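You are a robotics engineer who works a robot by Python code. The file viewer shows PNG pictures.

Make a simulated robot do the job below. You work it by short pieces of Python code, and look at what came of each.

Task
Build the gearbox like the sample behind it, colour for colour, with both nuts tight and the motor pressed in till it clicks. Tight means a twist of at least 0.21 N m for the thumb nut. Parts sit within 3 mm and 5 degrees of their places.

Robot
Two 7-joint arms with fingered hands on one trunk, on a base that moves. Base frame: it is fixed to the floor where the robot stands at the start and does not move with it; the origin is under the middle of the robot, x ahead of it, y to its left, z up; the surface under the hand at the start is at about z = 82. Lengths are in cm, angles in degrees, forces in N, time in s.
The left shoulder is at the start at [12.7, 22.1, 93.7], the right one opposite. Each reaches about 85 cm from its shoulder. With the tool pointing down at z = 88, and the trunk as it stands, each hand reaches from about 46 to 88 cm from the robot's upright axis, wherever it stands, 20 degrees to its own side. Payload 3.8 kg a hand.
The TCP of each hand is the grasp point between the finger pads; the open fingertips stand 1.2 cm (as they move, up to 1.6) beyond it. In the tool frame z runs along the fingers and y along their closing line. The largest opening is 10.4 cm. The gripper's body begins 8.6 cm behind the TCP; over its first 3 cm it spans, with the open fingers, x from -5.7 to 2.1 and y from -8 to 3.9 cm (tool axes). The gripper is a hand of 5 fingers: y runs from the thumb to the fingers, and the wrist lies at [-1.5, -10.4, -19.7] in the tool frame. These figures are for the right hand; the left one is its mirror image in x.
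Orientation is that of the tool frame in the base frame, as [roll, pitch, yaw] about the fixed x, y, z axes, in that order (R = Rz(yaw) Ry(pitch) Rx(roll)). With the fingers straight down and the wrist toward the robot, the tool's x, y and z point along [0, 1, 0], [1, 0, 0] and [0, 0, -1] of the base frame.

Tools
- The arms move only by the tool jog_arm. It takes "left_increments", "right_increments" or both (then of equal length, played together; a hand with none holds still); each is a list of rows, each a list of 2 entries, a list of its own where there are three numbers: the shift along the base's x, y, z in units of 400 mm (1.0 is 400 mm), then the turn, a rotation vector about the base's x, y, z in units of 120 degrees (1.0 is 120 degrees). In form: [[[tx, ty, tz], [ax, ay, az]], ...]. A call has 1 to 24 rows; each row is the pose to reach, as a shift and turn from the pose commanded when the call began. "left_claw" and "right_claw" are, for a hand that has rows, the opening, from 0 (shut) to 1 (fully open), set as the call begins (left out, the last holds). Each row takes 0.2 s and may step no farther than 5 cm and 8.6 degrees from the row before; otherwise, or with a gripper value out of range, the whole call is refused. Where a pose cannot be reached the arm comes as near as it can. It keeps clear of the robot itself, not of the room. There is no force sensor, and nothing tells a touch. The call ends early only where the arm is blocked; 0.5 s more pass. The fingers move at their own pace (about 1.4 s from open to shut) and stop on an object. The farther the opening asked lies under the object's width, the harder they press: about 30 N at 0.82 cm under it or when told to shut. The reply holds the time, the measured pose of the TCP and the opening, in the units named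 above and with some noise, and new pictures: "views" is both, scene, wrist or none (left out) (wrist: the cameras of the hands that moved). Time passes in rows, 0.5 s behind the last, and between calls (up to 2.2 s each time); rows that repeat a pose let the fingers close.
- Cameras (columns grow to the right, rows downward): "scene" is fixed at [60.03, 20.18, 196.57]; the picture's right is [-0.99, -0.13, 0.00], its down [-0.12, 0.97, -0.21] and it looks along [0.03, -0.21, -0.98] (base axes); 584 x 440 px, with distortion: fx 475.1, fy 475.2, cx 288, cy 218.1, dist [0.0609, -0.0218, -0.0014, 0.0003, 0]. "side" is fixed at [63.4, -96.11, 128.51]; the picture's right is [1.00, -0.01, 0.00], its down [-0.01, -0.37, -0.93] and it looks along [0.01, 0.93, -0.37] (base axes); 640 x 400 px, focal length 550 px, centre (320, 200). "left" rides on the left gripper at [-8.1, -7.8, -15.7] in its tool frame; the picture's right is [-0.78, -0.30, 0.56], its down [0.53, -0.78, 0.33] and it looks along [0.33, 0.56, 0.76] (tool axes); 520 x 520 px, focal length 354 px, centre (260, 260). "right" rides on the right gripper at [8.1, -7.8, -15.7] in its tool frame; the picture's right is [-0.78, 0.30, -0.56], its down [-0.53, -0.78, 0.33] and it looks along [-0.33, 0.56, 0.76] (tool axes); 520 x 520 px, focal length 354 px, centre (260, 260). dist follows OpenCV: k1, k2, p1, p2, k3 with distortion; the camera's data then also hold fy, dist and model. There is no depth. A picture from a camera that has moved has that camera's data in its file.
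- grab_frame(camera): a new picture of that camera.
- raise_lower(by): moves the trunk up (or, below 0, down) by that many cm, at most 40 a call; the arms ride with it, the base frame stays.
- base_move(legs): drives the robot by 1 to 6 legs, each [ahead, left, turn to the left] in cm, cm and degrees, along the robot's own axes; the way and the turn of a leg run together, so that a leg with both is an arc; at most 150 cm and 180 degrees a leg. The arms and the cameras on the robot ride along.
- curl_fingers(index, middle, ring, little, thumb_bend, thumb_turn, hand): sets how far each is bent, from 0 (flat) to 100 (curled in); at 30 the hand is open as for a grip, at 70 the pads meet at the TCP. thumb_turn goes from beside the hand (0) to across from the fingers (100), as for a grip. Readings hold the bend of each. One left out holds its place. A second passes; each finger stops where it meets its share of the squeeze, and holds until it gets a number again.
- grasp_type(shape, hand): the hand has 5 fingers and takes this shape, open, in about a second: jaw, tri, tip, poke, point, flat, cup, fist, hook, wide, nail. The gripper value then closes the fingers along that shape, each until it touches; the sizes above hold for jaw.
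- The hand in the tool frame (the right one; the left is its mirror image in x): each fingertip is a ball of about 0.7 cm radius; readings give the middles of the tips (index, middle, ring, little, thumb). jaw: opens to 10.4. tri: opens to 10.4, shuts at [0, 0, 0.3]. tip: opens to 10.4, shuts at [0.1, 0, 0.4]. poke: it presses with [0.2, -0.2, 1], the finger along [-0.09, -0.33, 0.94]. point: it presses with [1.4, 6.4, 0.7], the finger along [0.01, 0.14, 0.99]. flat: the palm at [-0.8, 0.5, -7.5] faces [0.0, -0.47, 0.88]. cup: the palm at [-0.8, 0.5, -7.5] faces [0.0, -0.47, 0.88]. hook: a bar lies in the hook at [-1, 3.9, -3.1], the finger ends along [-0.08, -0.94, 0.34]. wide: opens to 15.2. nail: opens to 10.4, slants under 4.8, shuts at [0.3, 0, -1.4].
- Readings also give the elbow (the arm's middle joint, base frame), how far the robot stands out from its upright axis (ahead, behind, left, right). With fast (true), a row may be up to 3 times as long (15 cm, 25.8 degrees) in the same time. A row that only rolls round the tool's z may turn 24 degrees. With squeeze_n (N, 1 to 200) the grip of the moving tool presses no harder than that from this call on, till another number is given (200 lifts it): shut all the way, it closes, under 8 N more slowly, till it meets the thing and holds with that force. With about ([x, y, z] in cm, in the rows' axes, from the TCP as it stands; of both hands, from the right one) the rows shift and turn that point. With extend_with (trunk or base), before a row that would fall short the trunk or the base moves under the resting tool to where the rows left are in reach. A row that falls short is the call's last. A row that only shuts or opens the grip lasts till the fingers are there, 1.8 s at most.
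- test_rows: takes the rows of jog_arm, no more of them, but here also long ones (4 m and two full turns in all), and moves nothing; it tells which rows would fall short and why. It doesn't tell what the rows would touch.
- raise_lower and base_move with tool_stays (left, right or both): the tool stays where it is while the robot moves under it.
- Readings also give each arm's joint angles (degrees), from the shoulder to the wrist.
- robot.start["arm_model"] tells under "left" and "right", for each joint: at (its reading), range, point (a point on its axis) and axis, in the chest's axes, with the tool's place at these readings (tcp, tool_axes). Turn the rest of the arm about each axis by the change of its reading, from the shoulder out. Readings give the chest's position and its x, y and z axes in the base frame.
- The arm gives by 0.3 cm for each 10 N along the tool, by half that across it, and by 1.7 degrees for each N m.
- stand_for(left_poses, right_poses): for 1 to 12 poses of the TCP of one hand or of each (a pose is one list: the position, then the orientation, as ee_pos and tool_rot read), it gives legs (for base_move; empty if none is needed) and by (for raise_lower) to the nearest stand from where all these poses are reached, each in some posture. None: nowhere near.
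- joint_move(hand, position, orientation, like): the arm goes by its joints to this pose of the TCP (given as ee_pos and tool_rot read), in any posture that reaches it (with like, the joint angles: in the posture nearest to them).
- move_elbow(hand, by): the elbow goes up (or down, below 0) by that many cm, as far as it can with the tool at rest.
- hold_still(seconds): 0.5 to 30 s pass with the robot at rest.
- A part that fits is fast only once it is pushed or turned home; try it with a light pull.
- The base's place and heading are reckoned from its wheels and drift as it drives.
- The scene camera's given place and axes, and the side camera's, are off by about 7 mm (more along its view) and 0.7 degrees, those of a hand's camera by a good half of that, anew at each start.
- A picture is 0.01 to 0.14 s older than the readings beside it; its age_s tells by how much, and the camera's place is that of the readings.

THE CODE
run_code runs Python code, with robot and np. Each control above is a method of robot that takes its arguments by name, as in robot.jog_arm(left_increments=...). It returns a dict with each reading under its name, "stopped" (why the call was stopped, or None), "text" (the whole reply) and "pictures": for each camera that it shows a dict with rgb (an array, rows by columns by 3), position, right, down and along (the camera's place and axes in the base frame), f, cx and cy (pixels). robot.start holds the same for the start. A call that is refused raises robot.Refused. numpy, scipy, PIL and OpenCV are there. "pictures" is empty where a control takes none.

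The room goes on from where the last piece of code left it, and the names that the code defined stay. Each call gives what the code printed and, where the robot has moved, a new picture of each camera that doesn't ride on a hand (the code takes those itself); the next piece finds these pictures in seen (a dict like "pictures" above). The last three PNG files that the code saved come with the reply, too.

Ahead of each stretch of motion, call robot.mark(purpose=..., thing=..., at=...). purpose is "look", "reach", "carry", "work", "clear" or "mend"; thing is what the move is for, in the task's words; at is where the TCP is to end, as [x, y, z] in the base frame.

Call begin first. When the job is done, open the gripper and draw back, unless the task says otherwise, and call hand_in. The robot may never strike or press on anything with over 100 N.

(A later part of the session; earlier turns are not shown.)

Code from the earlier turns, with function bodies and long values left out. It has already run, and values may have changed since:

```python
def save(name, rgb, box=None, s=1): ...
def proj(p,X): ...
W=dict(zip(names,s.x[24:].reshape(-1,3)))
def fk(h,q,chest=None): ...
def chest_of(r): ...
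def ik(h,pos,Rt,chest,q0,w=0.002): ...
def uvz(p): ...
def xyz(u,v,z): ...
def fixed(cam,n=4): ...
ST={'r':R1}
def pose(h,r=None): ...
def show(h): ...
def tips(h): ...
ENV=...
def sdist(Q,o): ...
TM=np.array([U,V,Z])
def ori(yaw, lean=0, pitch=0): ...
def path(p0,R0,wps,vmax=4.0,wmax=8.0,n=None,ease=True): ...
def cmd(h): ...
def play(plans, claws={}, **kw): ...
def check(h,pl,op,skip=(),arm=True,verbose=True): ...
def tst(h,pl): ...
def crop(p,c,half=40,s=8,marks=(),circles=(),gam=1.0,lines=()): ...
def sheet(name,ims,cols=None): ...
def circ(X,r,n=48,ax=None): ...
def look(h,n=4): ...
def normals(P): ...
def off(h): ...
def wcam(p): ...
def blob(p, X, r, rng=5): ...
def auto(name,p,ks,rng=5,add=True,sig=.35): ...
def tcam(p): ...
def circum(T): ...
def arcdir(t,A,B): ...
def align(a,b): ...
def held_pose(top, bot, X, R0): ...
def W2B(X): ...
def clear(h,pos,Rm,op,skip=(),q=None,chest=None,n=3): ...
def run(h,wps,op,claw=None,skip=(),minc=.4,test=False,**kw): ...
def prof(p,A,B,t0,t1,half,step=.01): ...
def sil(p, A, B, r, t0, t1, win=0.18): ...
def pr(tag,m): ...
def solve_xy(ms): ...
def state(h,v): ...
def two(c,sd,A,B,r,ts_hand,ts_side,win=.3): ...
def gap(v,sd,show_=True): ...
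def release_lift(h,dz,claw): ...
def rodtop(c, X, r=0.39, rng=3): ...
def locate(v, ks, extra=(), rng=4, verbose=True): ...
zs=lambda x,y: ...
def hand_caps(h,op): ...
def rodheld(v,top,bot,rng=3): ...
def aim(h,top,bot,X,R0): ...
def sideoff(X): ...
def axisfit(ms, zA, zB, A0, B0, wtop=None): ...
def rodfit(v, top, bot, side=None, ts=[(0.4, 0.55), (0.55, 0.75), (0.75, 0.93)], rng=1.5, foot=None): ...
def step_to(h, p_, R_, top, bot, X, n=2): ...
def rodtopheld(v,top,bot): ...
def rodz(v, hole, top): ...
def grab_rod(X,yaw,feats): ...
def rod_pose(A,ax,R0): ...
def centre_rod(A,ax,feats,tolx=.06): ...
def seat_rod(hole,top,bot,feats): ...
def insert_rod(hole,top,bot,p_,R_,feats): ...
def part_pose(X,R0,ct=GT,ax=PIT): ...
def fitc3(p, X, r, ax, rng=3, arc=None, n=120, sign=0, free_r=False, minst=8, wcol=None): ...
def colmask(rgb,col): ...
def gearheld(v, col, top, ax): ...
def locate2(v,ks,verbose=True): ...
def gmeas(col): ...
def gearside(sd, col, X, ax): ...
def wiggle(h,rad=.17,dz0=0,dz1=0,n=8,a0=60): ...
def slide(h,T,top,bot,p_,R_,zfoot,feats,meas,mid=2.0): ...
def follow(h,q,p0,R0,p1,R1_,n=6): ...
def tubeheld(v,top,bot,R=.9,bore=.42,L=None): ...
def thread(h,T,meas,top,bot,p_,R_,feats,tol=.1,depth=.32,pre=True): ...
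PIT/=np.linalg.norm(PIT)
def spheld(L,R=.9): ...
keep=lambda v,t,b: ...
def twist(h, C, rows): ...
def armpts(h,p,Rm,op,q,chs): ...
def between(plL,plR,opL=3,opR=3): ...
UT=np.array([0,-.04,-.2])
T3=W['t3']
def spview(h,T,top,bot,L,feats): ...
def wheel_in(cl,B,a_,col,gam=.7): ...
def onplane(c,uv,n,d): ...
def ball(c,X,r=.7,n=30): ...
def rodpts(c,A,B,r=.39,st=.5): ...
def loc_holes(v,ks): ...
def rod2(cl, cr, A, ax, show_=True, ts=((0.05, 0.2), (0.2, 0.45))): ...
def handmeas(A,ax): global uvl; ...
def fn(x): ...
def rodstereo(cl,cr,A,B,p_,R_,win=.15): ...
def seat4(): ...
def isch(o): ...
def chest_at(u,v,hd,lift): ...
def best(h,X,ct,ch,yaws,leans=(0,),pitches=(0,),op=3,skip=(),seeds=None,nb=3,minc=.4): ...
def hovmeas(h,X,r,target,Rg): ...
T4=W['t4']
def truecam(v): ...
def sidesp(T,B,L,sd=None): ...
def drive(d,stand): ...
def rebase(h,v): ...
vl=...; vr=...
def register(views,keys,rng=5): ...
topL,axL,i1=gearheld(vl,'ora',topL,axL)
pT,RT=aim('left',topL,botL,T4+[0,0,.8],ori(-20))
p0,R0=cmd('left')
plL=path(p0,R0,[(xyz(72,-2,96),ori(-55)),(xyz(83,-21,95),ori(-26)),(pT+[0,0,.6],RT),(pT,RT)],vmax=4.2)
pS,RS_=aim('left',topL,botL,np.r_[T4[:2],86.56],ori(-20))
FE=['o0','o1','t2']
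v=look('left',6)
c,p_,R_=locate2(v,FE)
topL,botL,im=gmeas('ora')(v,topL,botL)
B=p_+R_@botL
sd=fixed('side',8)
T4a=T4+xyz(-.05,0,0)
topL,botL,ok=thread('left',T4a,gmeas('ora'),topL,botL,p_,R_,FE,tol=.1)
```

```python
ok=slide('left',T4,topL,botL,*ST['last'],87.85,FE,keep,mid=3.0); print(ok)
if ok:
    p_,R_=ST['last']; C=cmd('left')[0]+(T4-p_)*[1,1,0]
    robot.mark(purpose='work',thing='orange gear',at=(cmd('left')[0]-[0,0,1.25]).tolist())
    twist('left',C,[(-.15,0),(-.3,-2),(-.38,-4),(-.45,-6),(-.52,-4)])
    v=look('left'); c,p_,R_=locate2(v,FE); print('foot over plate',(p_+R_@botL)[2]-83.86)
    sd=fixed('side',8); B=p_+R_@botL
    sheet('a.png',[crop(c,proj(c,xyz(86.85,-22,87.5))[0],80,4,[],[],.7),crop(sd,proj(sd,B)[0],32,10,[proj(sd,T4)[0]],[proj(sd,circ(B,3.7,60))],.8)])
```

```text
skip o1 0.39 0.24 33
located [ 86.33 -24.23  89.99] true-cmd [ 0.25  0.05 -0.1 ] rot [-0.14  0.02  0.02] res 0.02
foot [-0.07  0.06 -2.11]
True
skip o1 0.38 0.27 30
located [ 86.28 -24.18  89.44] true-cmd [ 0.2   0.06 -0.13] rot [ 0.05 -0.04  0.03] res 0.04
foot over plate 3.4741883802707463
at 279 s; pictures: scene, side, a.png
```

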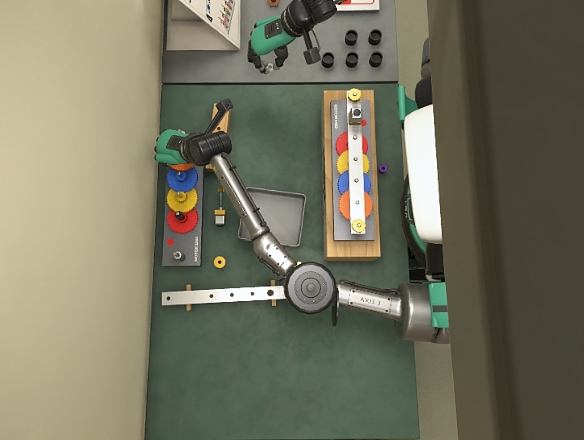

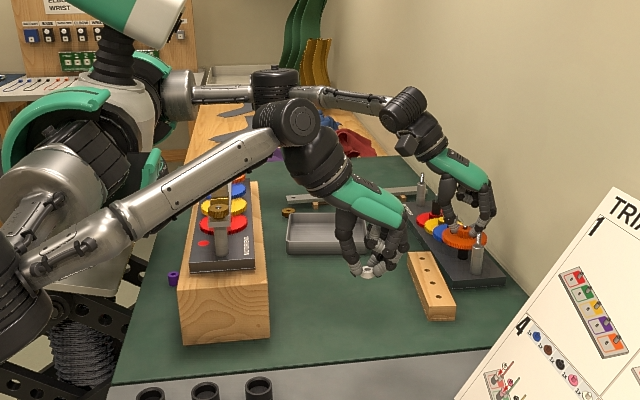

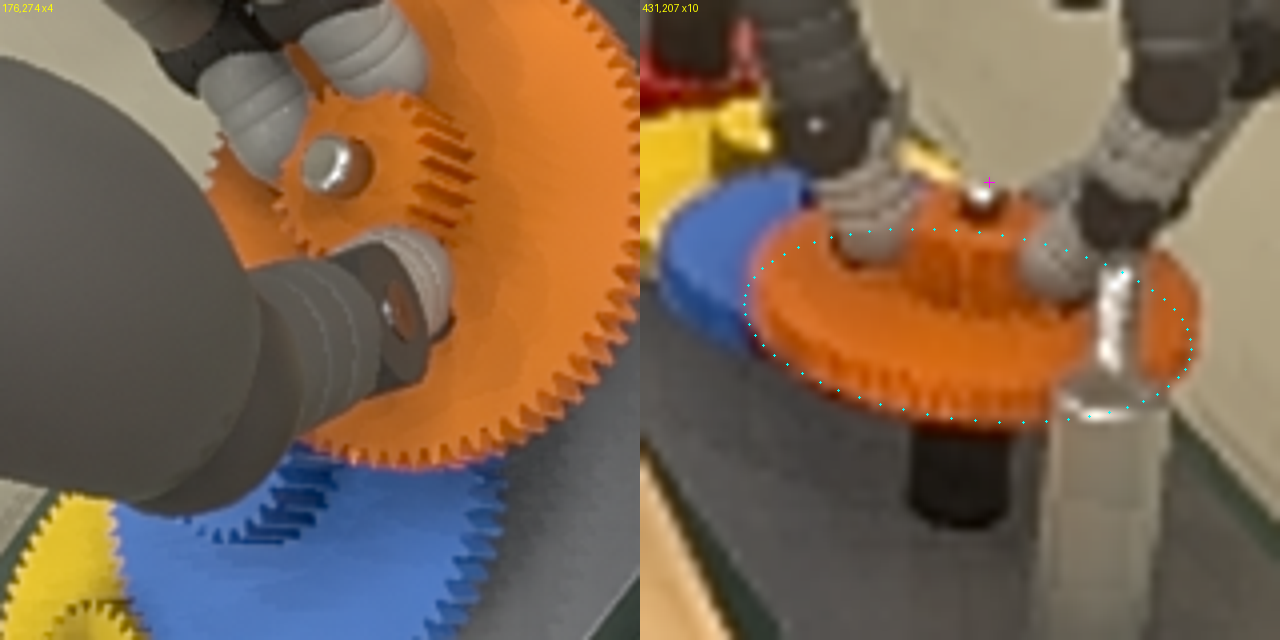

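```python
p0,R0=cmd('left')
play({'left':[(p0+[0,0,-z],R0) for z in [.25,.52,.72]]})
v=look('left'); c,p_,R_=locate2(v,FE); print('foot over plate',(p_+R_@botL)[2]-83.86)
if (p_+R_@botL)[2]-83.86<3.0:
    robot.mark(purpose='clear',thing='orange gear',at=(p0+[0,0,5]).tolist())
    play({'left':[cmd('left')]},{'left':.38}); tips('left')
v=look('left',6); c,p_,R_=locate2(v,FE+['t4']); B=T4*[1,1,0]+[0,0,86.57]; sd=fixed('side',8)
sheet('a.png',[crop(c,proj(c,B+[0,0,1])[0],80,4,[proj(c,T4)[0]],[proj(c,circ(B+[0,0,.67],3.7,90)),proj(c,circ(B+[0,0,2],1.3,30))],.7),crop(sd,proj(sd,B)[0],32,10,[proj(sd,T4)[0]],[proj(sd,circ(B,3.7,60))],.8)])
ENV['g4']=(86.84,-24.44,3.7,86.5,87.25); ENV['p4']=(86.84,-24.44,1.3,80,88.58)
```

```text
skip o1 0.4 0.56 20
located [ 86.37 -24.23  88.73] true-cmd [ 0.28  0.01 -0.12] rot [ 0.08 -0.05 -0.03] res 0.04
foot over plate 2.7631289601878706
[[-0.88, 2.7, 0.4], [0.91, 2.7, 0.36], [2.52, -0.74, -5.72], [3.63, -0.88, -6.18], [0.04, -2.83, 0.34]] [54.0, 55.0, 96.0, 96.0, 55.0, 100.0]
skip t2 0.3 [ 0.04 -0.05  0.  ]
skip o1 0.39 0.42 22
located [ 86.36 -24.25  88.84] true-cmd [ 0.27 -0.01 -0.01] rot [ 0.08 -0.06 -0.08] res 0.03
at 282 s; pictures: scene, side, a.png
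```

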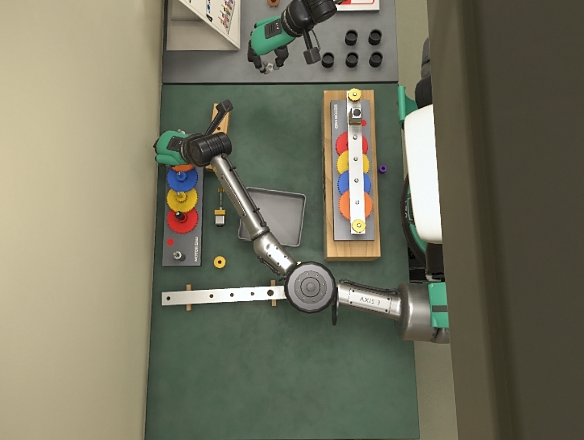

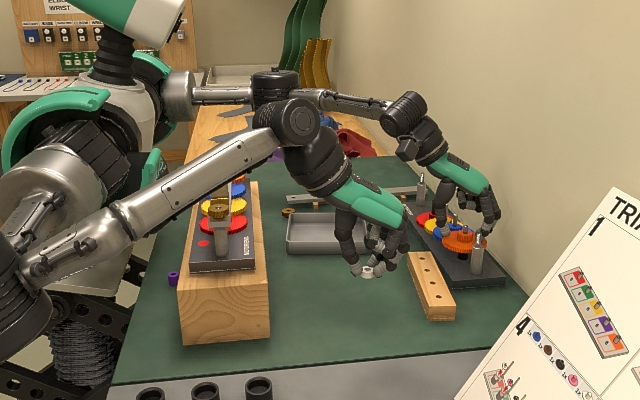

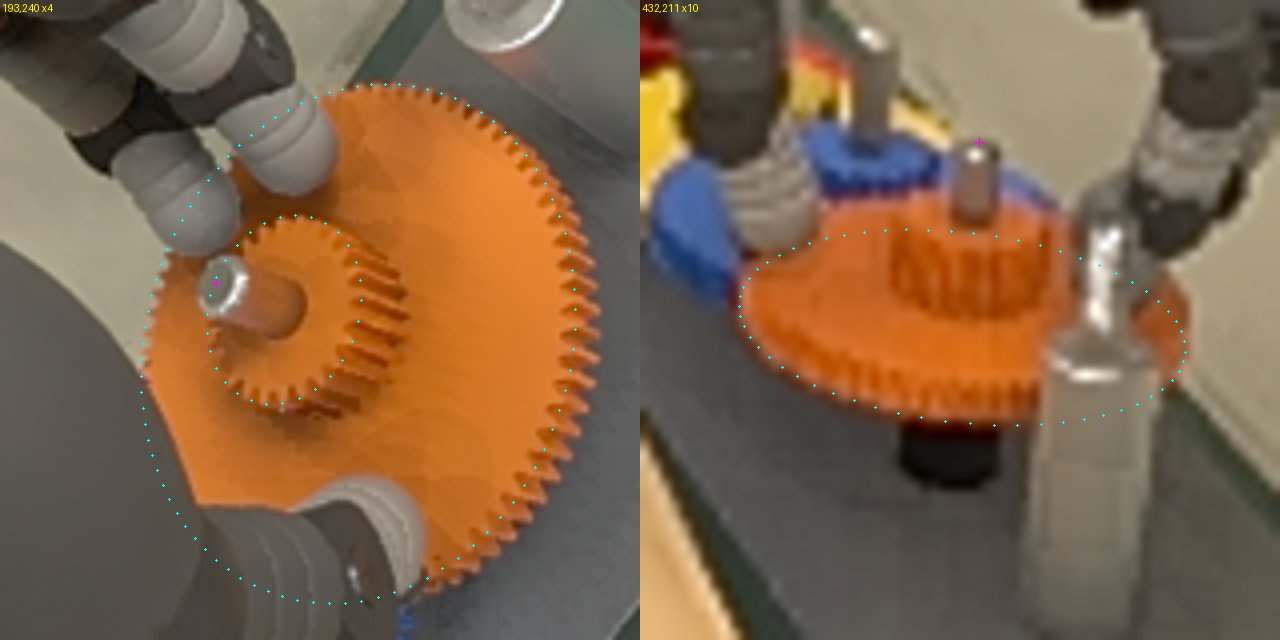

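```python
chs=chest_of(ST['r']); q0=np.array(ST['r']['left_joint angles']); p0,R0=cmd('left')
BM=(W['b0']+W['b5'])/2
qm,e=follow('left',q0,p0,R0,xyz(74,2,95),ori(20)); print(np.round(qm),e)
for yaw in [50,70,92]:
    q,e=follow('left',qm,xyz(74,2,95),ori(20),BM,ori(yaw)); print(yaw,np.round(q),round(e,2),clear('left',BM,ori(yaw),4.5,('bridge','table'),q,chs),uvz(fk('left',q,chs)[2][3]))
vr=look('right',6)
topR,botR,im=spheld(.9)(vr,np.array([-.05,-.1,.5]),np.array([-.05,-.1,.5])+PIT*.9)
t=tcam(vr); sheet('a.png',[crop(t,proj(t,topR)[0],30,10,[],[proj(t,circ(topR,.9,30,botR-topR)),proj(t,circ(botR,.9,30,botR-topR)),proj(t,circ(topR,.42,20,botR-topR))],.8)])
```

```text
[113.  42. -84. 116.  64. -99.  89.] 0.00013923898622754833
50 [ 103.   42.  -92.  111.   55. -104.  115.] 0.0 [(5.14, 'nut1', 'thumb'), (7.49, 'tray', 'thumb'), (9.2, 'plate', 'index')] [ 52.61  30.69 105.28]
70 [ 102.   36.  -91.  102.   60. -114.  131.] 0.0 [(4.13, 'nut1', 'thumb'), (6.98, 'tray', 'thumb'), (8.12, 'plate', 'thumb')] [ 54.42  27.88 104.76]
92 [ 109.   29. -100.   91.   77. -115.  150.] 0.0 [(3.36, 'nut1', 'thumb'), (6.9, 'plate', 'thumb'), (7.1, 'tray', 'thumb')] [ 55.87  24.93 107.87]
top [-0.17 -0.14  0.5 ] foot [-0.2  -0.18  1.4 ] tilt [-2.13 -2.96] rms 0.08 0.22 12
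at 282 s; pictures: a.png
```

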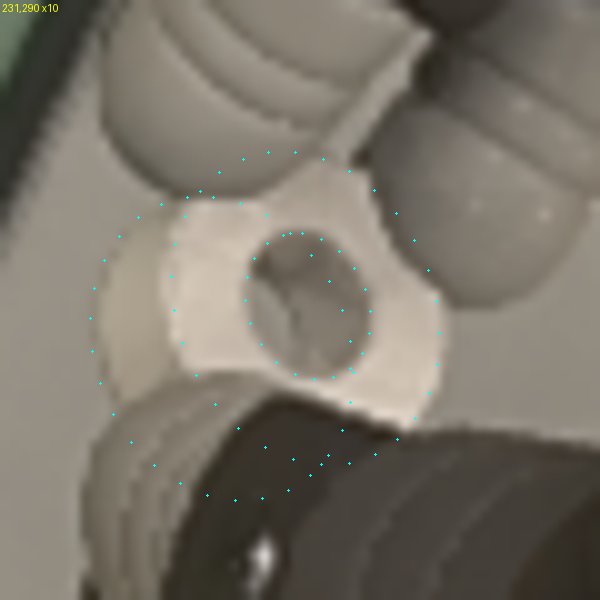

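```python
botR=topR+np.array([-.02,-.035,.9])
pT,RT=aim('right',topR,botR,T3+[0,0,.7],ori(-5))
p0,R0=cmd('left')
plL=path(p0,R0,[(p0+[0,0,2],R0),(p0+xyz(-.6,.3,4.8),R0),(xyz(79,-17,95),ori(-17,-8)),(xyz(69,-10,92),ori(-14,-25))],vmax=3.2)
p0,R0=cmd('right')
plR=[(p0,R0)]*3+path(p0,R0,[(xyz(77,-34,96),ori(-2)),(xyz(85.5,-21.5,94.2),RT),(pT+[0,0,.6],RT),(pT,RT)],vmax=3.4)
c1=check('left',plL,3.9); c2=check('right',plR,1); pS,RS_=aim('right',topR,botR,np.r_[T3[:2],87.7],ori(-5)); c3=between(plL+[plL[-1]]*8,plR+[(pS,RS_)],3.9,1); print(len(plL),len(plR),clear('right',pS,RS_,2.6,('t3',)))
if min(c1,c2)>.8 and c3>3:
    robot.mark(purpose='carry',thing='white spacer',at=pS.tolist())
    play({'left':plL,'right':plR}); show('left'); show('right')
    FR=['t1','t2','o0','o1','dot']
    v=look('right',6); c,p_,R_=locate2(v,FR); topR,botR,im=spheld(.9)(v,topR,botR); B=p_+R_@botR; print('foot',uvz(B-T3))
    vl=look('left',6); cl,pl_,Rl_=locate2(vl,['o0','o1','o2','o3']); sd=fixed('side',8)
    ring=lambda c_,B:[proj(c_,circ(B,.9,24)),proj(c_,circ(B+[0,0,.9],.9,24))]
    sheet('a.png',[crop(c,proj(c,B)[0],28,8,[proj(c,T3)[0]],ring(c,B),.8),crop(cl,proj(cl,B)[0],22,10,[proj(cl,T3)[0]],ring(cl,B),.8),crop(sd,proj(sd,B)[0],14,16,[proj(sd,T3)[0]],ring(sd,B),.8)])
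```

```text
rows 10 ik err 0.0 q end [ 97.  47. -76. 124.  65. -63.  75.] worst [(0.97, 't4', 'middle', 0), (2.79, 't4', 'middle', 1), (3.41, 't4', 'index', 2)]
rows 13 ik err 0.0 q end [ 123.   34. -106.   90. -110.   65. -112.] worst [(1.31, 't3', 'thumb', 12), (2.61, 't3', 'index', 11), (3.49, 't4', 'middle', 10)]
between arms (5.9, 'index', 'cam', 13)
10 13 [(0.6, 'p3', 'thumb'), (0.93, 'g4', 'middle'), (1.72, 'g3', 'middle')]
left t 285.0 uvz [ 69.13 -10.25  92.06] rot [179.9, 24.9, 83.4] open 4.04 elbow uvz [ 51.2   32.53 104.06] q [99.1, 46.6, -77.5, 124.1, 66.3, -63.3, 75.6]
right t 285.0 uvz [ 86.93 -19.77  92.02] rot [177.9, -1.1, 92.9] open 0.78 elbow uvz [ 53.33 -45.24 113.54] q [124.7, 34.6, -107.0, 90.8, -109.0, 65.1, -112.2]
skip dot 0.83 0.07 33
located [ 86.97 -19.56  92.12] true-cmd [ 0.06  0.06 -0.05] rot [-0.16 -0.19  0.25] res 0.16
top [-0.17 -0.13  0.5 ] foot [-0.2  -0.16  1.4 ] tilt [-1.53 -2.16] rms 0.12 0.1 9
foot [-0.02 -0.05  0.72]
located [ 69.18 -10.02  92.05] true-cmd [ 0.18 -0.02  0.05] rot [ 0.13 -0.17 -0.16] res 0.2
at 285 s; pictures: scene, side, a.png
```

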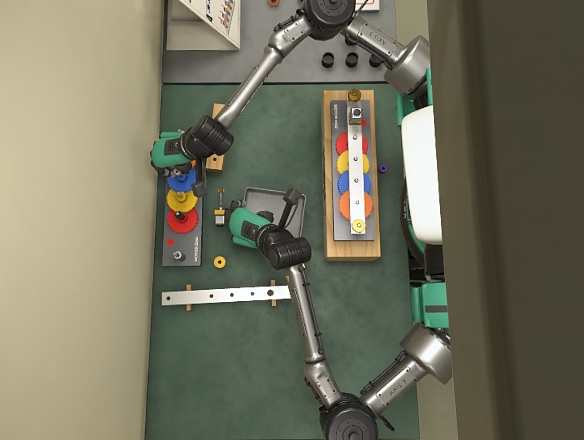

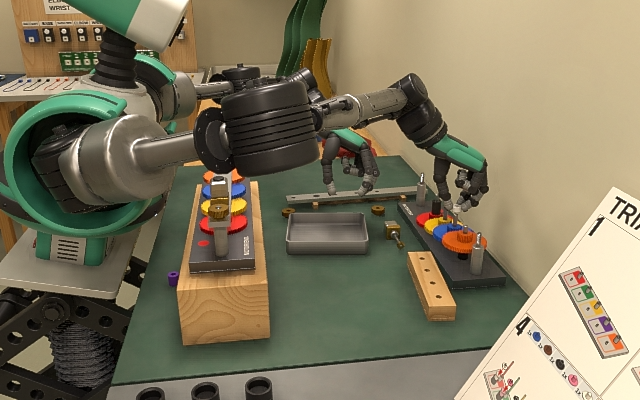

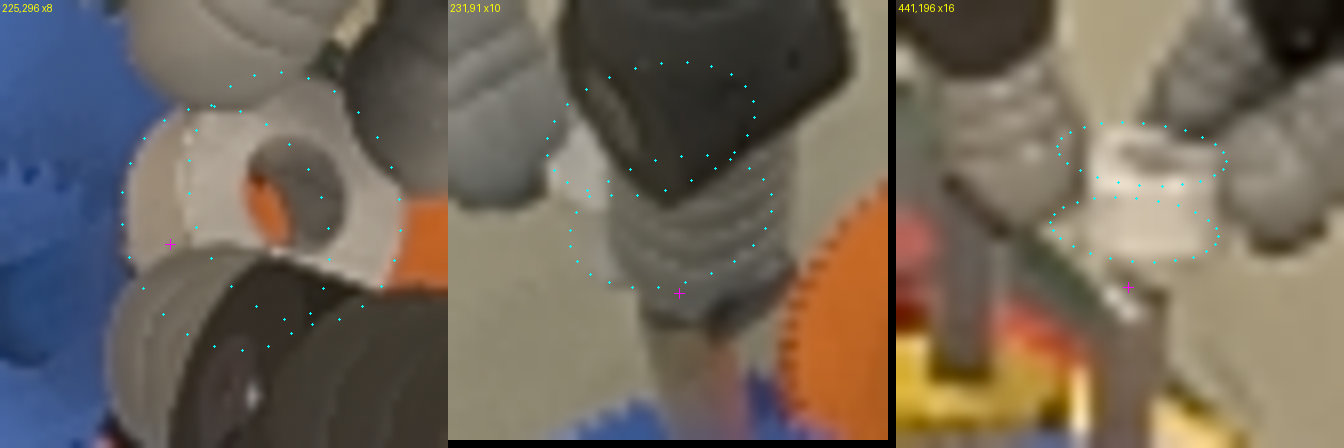

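```python
FR=['t1','t2','o0','o1']
topR,botR,ok=thread('right',T3+xyz(-.04,.02,0),spheld(.9),topR,botR,p_,R_,FR,tol=.1); print(ok)
```

```text
located [ 87.02 -19.53  91.52] true-cmd [ 0.12  0.02 -0.15] rot [0.01 0.11 0.28] res 0.38
top [-0.17 -0.13  0.5 ] foot [-0.2  -0.16  1.4 ] tilt [-1.83 -1.88] rms 0.14 0.09 11
foot [ 0.06 -0.04  0.12]
located [ 87.03 -19.52  91.17] true-cmd [ 0.16  0.02 -0.06] rot [-0.05  0.16  0.25] res 0.24
top [-0.17 -0.12  0.5 ] foot [-0.2  -0.14  1.4 ] tilt [-1.93 -1.52] rms 0.12 0.07 9
foot [ 0.08 -0.03 -0.23]
True
at 287 s; pictures: scene, side, a.png
```

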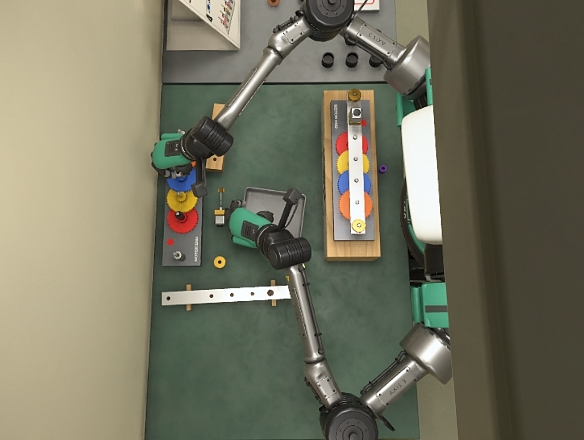

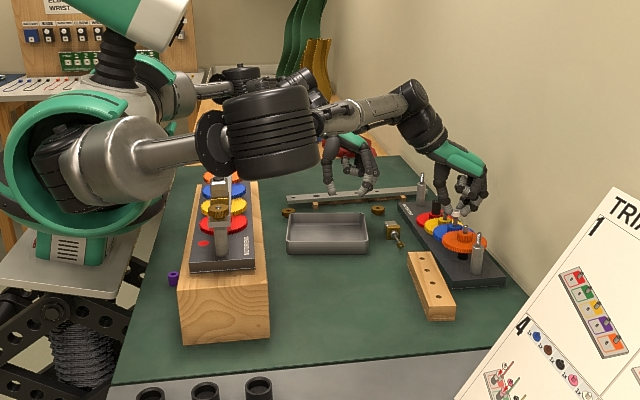

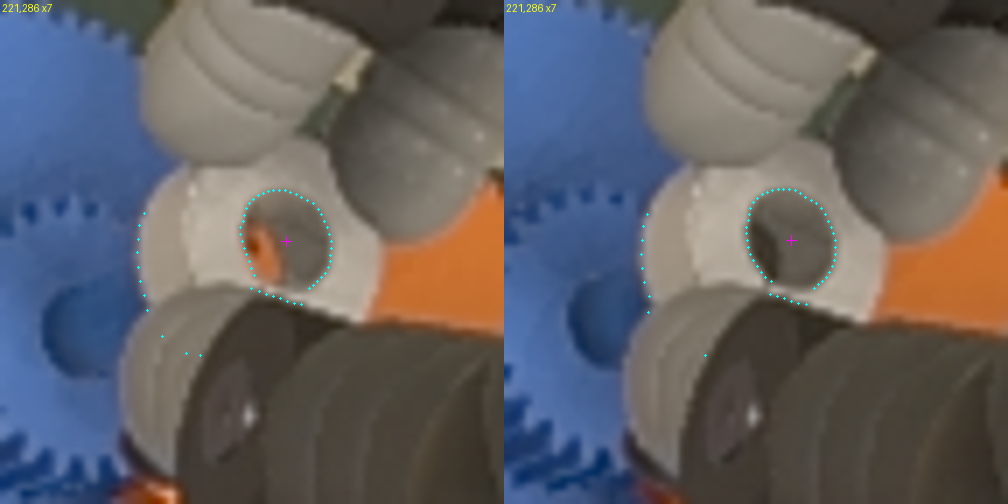

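```python
ok=slide('right',T3,topR,botR,*ST['last'],87.85,FR,keep,mid=1.0); print(ok)
if ok:
    robot.mark(purpose='clear',thing='white spacer',at=(cmd('right')[0]+[0,0,5]).tolist())
    play({'right':[cmd('right')]},{'right':.27}); tips('right')
v=look('right',6); c,p_,R_=locate2(v,FR+['t3']); B=T3*[1,1,0]+[0,0,87.67]
cl['rgb']=look('left',6)['rgb']
sheet('a.png',[crop(c,proj(c,B+[0,0,1])[0],50,7,[proj(c,T3)[0]],ring(c,B),.8),crop(cl,proj(cl,B)[0],50,7,[proj(cl,T3)[0]],ring(cl,B),.8)])
ENV['w3']=(86.88,-19.65,.9,80,88.58)
```

```text
located [ 87.03 -19.54  90.24] true-cmd [0.2  0.   0.01] rot [ 0.16 -0.17  0.26] res 0.24
foot [ 0.05 -0.01 -1.16]
located [ 87.02 -19.6   89.24] true-cmd [ 0.19 -0.06 -0.08] rot [ 0.16 -0.14  0.27] res 0.17
foot over plate [ 0.03 -0.07  3.97]
True
[[0.76, 2.12, 0.42], [-0.9, 2.11, 0.31], [-2.46, -0.67, -5.62], [-3.76, -0.83, -6.22], [-0.05, -2.2, 0.31]] [59.0, 59.0, 95.0, 97.0, 58.0, 100.0]
skip t3 0.33 [-0.16  0.12  0.  ]
located [ 87.03 -19.61  89.26] true-cmd [ 0.2  -0.07 -0.06] rot [ 0.15 -0.15  0.25] res 0.15
at 290 s; pictures: scene, side, a.png
```

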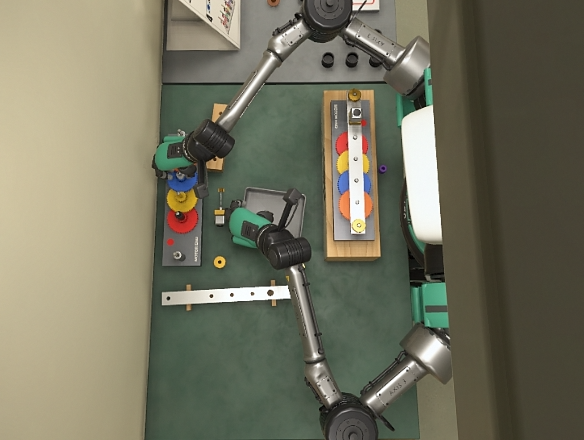

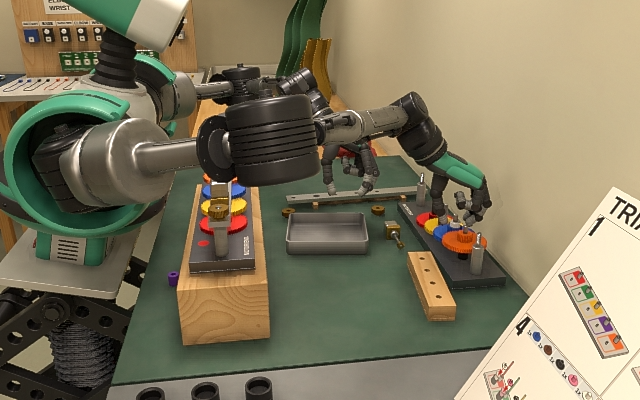

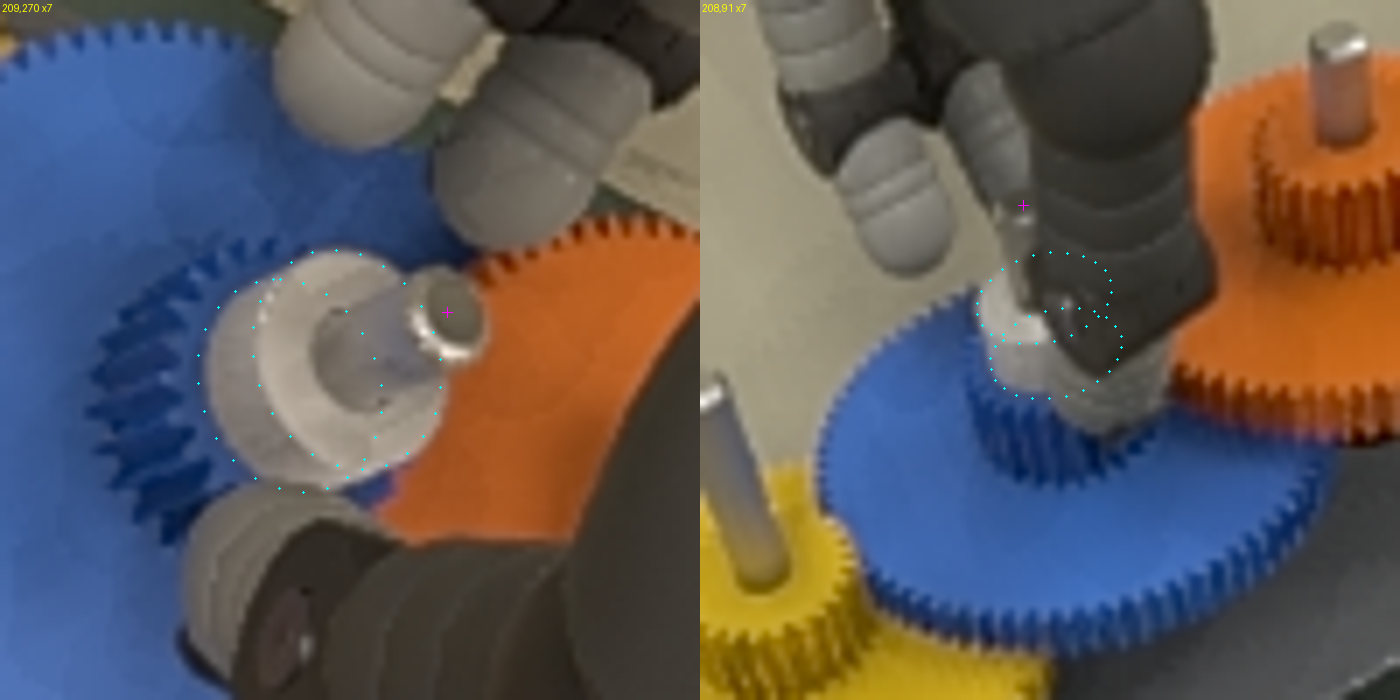

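```python
DB=15; ch2=chest_at(20.6-DB,-8.6,.25,10); Xp=W['pur2']+[0,0,0]
for yaw in [-115,-105,-95]:
    for lean in [10,14,18]:
        Rg=ori(yaw,lean); pg=Xp-Rg@UT; q,e=ik('right',pg,Rg,ch2,np.array([128,20,-116,132,-70,101,45.]))
        path_c=min(clear('right',pg+[0,0,z],Rg,2.9,('pur2','table'))[0] for z in [0,3,6,9,12,15,18])
        print(yaw,lean,np.round(q),round(e,2),clear('right',pg,Rg,2.9,('pur2','table'),q,ch2,2),path_c,np.round(uvz(fk('right',q,ch2)[2][3])))
```

```text
-115 10 [ 128.   26. -116.  130.  -70.  101.   35.] 0.0 [(0.19, 'sbridge', 'cam'), (0.78, 'block', 'thumb')] (0.19, 'sbridge', 'cam') [ 39. -41. 116.]
-115 14 [ 128.   23. -116.  131.  -71.  101.   39.] 0.0 [(0.53, 'sbridge', 'cam'), (1.1, 'block', 'thumb')] (0.53, 'sbridge', 'cam') [ 40. -40. 116.]
-115 18 [ 129.   21. -117.  132.  -72.  101.   44.] 0.0 [(1.0, 'sbridge', 'cam'), (1.37, 'block', 'thumb')] (1.0, 'sbridge', 'cam') [ 40. -39. 117.]
-105 10 [ 129.   25. -116.  134.  -74.  102.   29.] 0.0 [(0.19, 'sbridge', 'cam'), (1.39, 'block', 'thumb')] (0.19, 'sbridge', 'cam') [ 39. -41. 116.]
-105 14 [ 130.   23. -116.  135.  -76.  101.   34.] 0.0 [(0.76, 'sbridge', 'cam'), (1.73, 'block', 'thumb')] (0.76, 'sbridge', 'cam') [ 39. -40. 117.]
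-105 18 [ 130.   21. -117.  136.  -77.  101.   38.] 0.0 [(1.6, 'sbridge', 'cam'), (1.77, 'block', 'thumb')] (1.6, 'sbridge', 'cam') [ 40. -39. 117.]
-95 10 [ 130.   25. -116.  137.  -79.  101.   23.] 0.0 [(0.47, 'sbridge', 'cam'), (1.79, 'block', 'index')] (0.47, 'sbridge', 'cam') [ 39. -41. 117.]
-95 14 [ 131.   23. -117.  139.  -81.  101.   28.] 0.0 [(1.46, 'sbridge', 'cam'), (1.76, 'block', 'index')] (1.46, 'sbridge', 'cam') [ 39. -40. 117.]
-95 18 [ 132.   21. -117.  140.  -82.  101.   32.] 0.0 [(1.74, 'block', 'index'), (2.55, 'sbridge', 'cam')] (1.74, 'block', 'index') [ 39. -39. 118.]
at 290 s; pictures: none, as the robot has not moved
```

```python
DB=17; Rp=ori(-98,19); Gp=Xp-Rp@UT; chs=chest_of(ST['r'])
p0,R0=cmd('right'); hv=xyz(uvz(Gp)[0]+DB-.8,-20.8,104)
plR=path(p0,R0,[(p0+[0,0,2],R0),(p0+xyz(-.7,0,4.6),R0),(xyz(74,-23,100),ori(-45,6)),(hv,Rp)],vmax=4)
p0,R0=cmd('left'); plL=path(p0,R0,[(xyz(73,-1,95),ori(10,-10)),(xyz(77,7,95),ori(35))],n=10)
check('right',plR,2.9); check('left',plL,4.2); between(plL,plR,4.2,2.9); print(len(plL),len(plR)); t=tst('right',plR); print(t['text'][:600]); tst('left',plL)
qR=np.array(ST['r']['right_joint angles']); qL=np.array(ST['r']['left_joint angles'])
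for p,R in plR: qR,_=ik('right',p,R,chs,qR)
for p,R in plL: qL,_=ik('left',p,R,chs,qL)
for d in [0,4,8,12,15,17]:
    s_=xyz(d,0,0); ch2=(chs[0]-s_,chs[1]); print(d,clear('right',hv-s_,Rp,2.9,(),qR,ch2,2),clear('left',plL[-1][0]-s_,plL[-1][1],4.2,(),qL,ch2,1))
print(uvz(fk('right',qR,chs)[2][[3,5]][0]),uvz(fk('right',qR,chs)[2][5]))
```

```text
rows 18 ik err 0.0 q end [ 162.   27. -102.  127.  -52.  115.   11.] worst [(1.25, 't3', 'thumb', 0), (2.82, 'wall', 'middle', 1), (4.16, 'wall', 'middle', 2)]
rows 10 ik err 0.0 q end [ 113.   42.  -84.  109.   62. -105.   94.] worst [(6.49, 'tray', 'middle', 0), (7.46, 'tray', 'middle', 1), (8.28, 'tray', 'middle', 2)]
between arms (3.2, 'cam', 'cam', 6)
10 18
every row is in reach
every row is in reach
right fingertips at the last pose, as now bent (base frame): [[57.3, -15.8, 103.8], [55.7, -15.8, 103.3], [52.3, -13.0, 108.4], [50.9, -12.9, 108.6], [56.6, -11.5, 103.7]]
every row is in reach
0 [(5.12, 'smotor', 'middle'), (5.69, 'sbridge', 'middle')] [(9.91, 'bridge', 'middle')]
4 [(3.4, 'smotor', 'middle'), (3.71, 'sbridge', 'middle')] [(9.91, 'bridge', 'middle')]
8 [(3.53, 'smotor', 'middle'), (3.66, 'sbridge', 'middle')] [(9.91, 'bridge', 'middle')]
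12 [(4.81, 'smotor', 'index'), (4.87, 'sbridge', 'thumb')] [(9.91, 'bridge', 'middle')]
15 [(6.82, 'smotor', 'index'), (6.85, 'sbridge', 'index')] [(8.7, 'block', 'thumb')]
17 [(8.35, 'sgears', 'thumb'), (8.44, 'sbridge', 'index')] [(7.36, 'block', 'thumb')]
[ 44.61 -41.6  128.09] [ 47.8   -9.37 122.16]
at 290 s; pictures: scene, side
```

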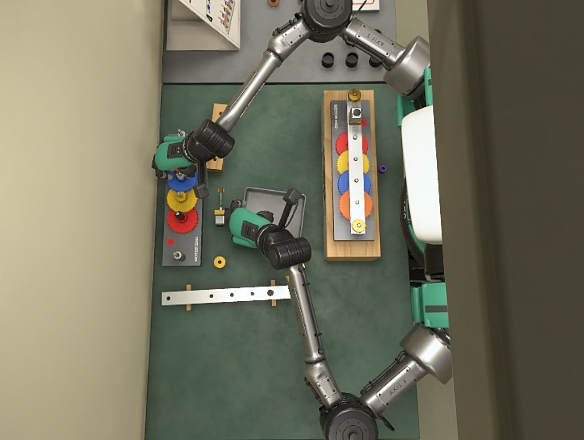

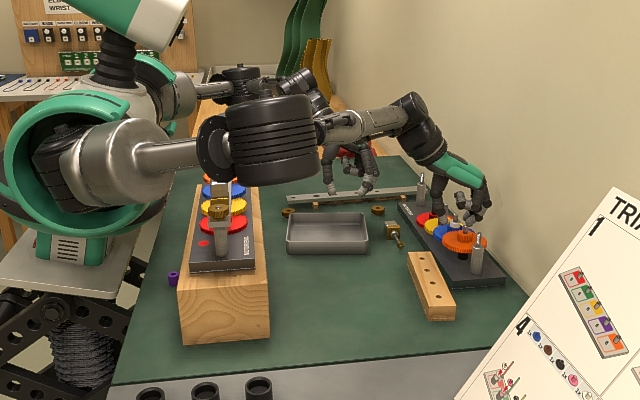

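```python
p0,R0=cmd('right')
plR=path(p0,R0,[(p0+[0,0,2],R0),(p0+xyz(-.7,-.3,4.6),R0),(xyz(76,-26,100),ori(-38,6)),(hv,Rp)],vmax=4)
p0,R0=cmd('left'); plL=path(p0,R0,[(xyz(70,2,94),ori(4,-14)),(xyz(77,9,95),ori(35))],n=9)
c1=check('right',plR,2.9); c2=check('left',plL,4.2); c3=between(plL,plR,4.2,2.9)
if min(c1,c2)>1 and c3>5 and 'every row' in tst('right',plR)['text']:
    robot.mark(purpose='reach',thing='purple spacer',at=Gp.tolist())
    play({'left':plL,'right':plR},{'right':.29}); show('left'); show('right')
    vr=look('right',4); save('b.png',vr['rgb'],s=2)
    if not ST['r'].get('stopped') and np.linalg.norm(pose('right')[0]-hv)<.6:
        drive(-DB,4)
        vl=look('left',6); vr=look('right',6); rebase('left',vl); rebase('right',vr)
        cl=wcam(vl); cr=wcam(vr)
        sheet('a.png',[crop(cl,(260,260),260,1,[proj(cl,W[k])[0] for k in ['nut2','b0','bm']]),crop(cr,(260,260),260,1,[proj(cr,W[k])[0] for k in ['pur2','sdot','snutA']])])
```

```text
rows 18 ik err 0.0 q end [ 162.   27. -103.  127.  -52.  114.   11.] worst [(1.25, 't3', 'thumb', 0), (2.82, 'wall', 'middle', 1), (4.23, 'wall', 'middle', 2)]
rows 9 ik err 0.0 q end [ 111.   46.  -82.  110.   61. -104.   92.] worst [(6.35, 'tray', 'middle', 0), (7.08, 'tray', 'middle', 1), (8.48, 'tray', 'middle', 2)]
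between arms (7.9, 'index', 'cam', 0)
every row is in reach
left t 294.5 uvz [77.16  8.89 94.83] rot [-180.0, -0.1, 132.5] open 4.04 elbow uvz [ 51.42  32.06 108.76] q [111.5, 45.7, -83.3, 109.7, 61.1, -103.4, 92.2]
right t 294.5 uvz [ 54.2  -21.06 103.9 ] rot [179.9, -19.1, -0.5] open 3.1 elbow uvz [ 44.65 -41.74 128.27] q [160.9, 27.5, -102.2, 127.9, -52.4, 114.8, 11.4]
time_s: 296.5
base [22.23 -5.95  7.5 ] [ 5.42 -8.12  7.5 ]
left reading-cmd [ 0.1  -0.02 -0.15] [0.07 0.07 0.05]
right reading-cmd [ 0.16 -0.21 -0.09] [0.   0.   0.05]
left cam tcp - reading [ 0.08  0.03 -0.13] [-0.03 -0.06 -0.12]
right cam tcp - reading [-0.04 -0.09  0.05] [-0.01 -0.01 -0.17]
at 297 s; pictures: scene, side, b.png, a.png
```

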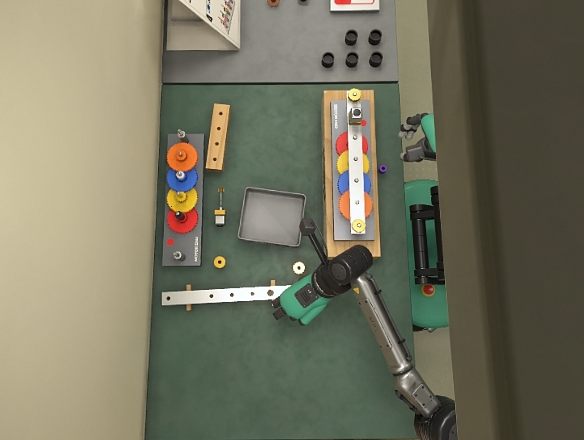

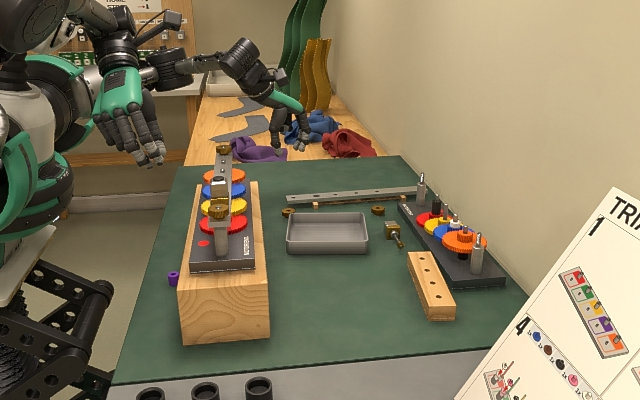

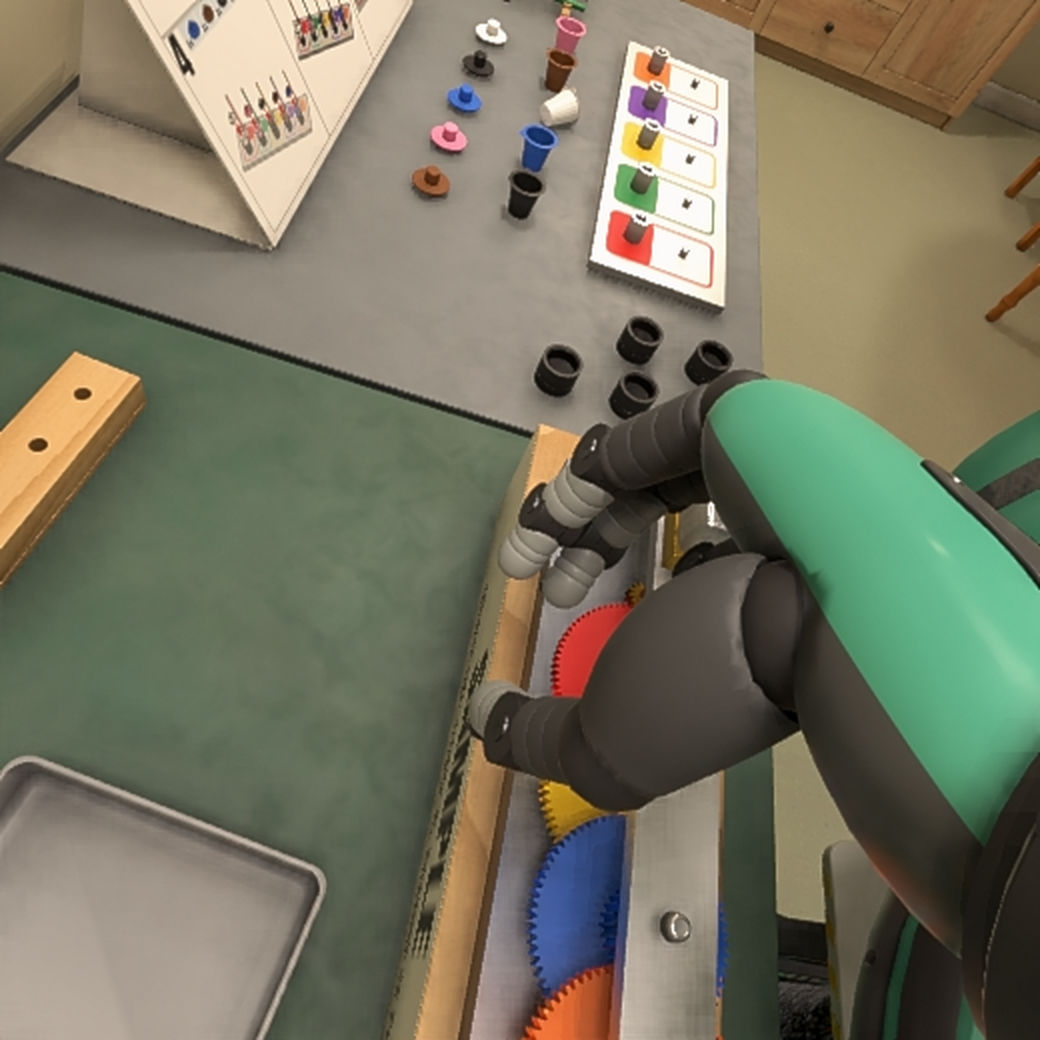

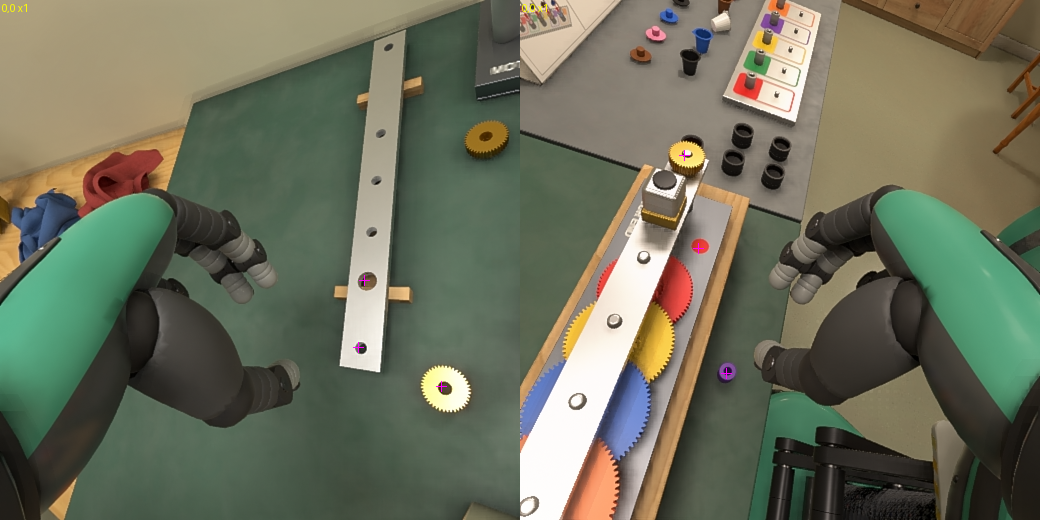

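```python
vl=look('left',12); vr=look('right',12); cl=wcam(vl); cr=wcam(vr)
b4=W['b3']+(W['b3']-W['b1'])/2; print(uvz(b4),proj(cl,b4))
i1=crop(cl,proj(cl,b4)[0],(30,55),7,[],[],1.3); i2=crop(cl,(370,255),(30,55),7,[],[],1.3)
sheet('a.png',[i1,i2])
sheet('b.png',[crop(cr,p,20,9,[],[],1.5) for p in [(123,258),(95,321),(57,401),(20,500)]])
sc=fixed('scene',12); sheet('c.png',[crop(sc,(230,297),(80,20),9,[],[],1.3),crop(sc,(355,165),(20,80),4,[],[],1.3)],1)
```

```text
[84.56  8.69 83.87] [[381.12  89.85]]
at 297 s; pictures: a.png, b.png, c.png
```

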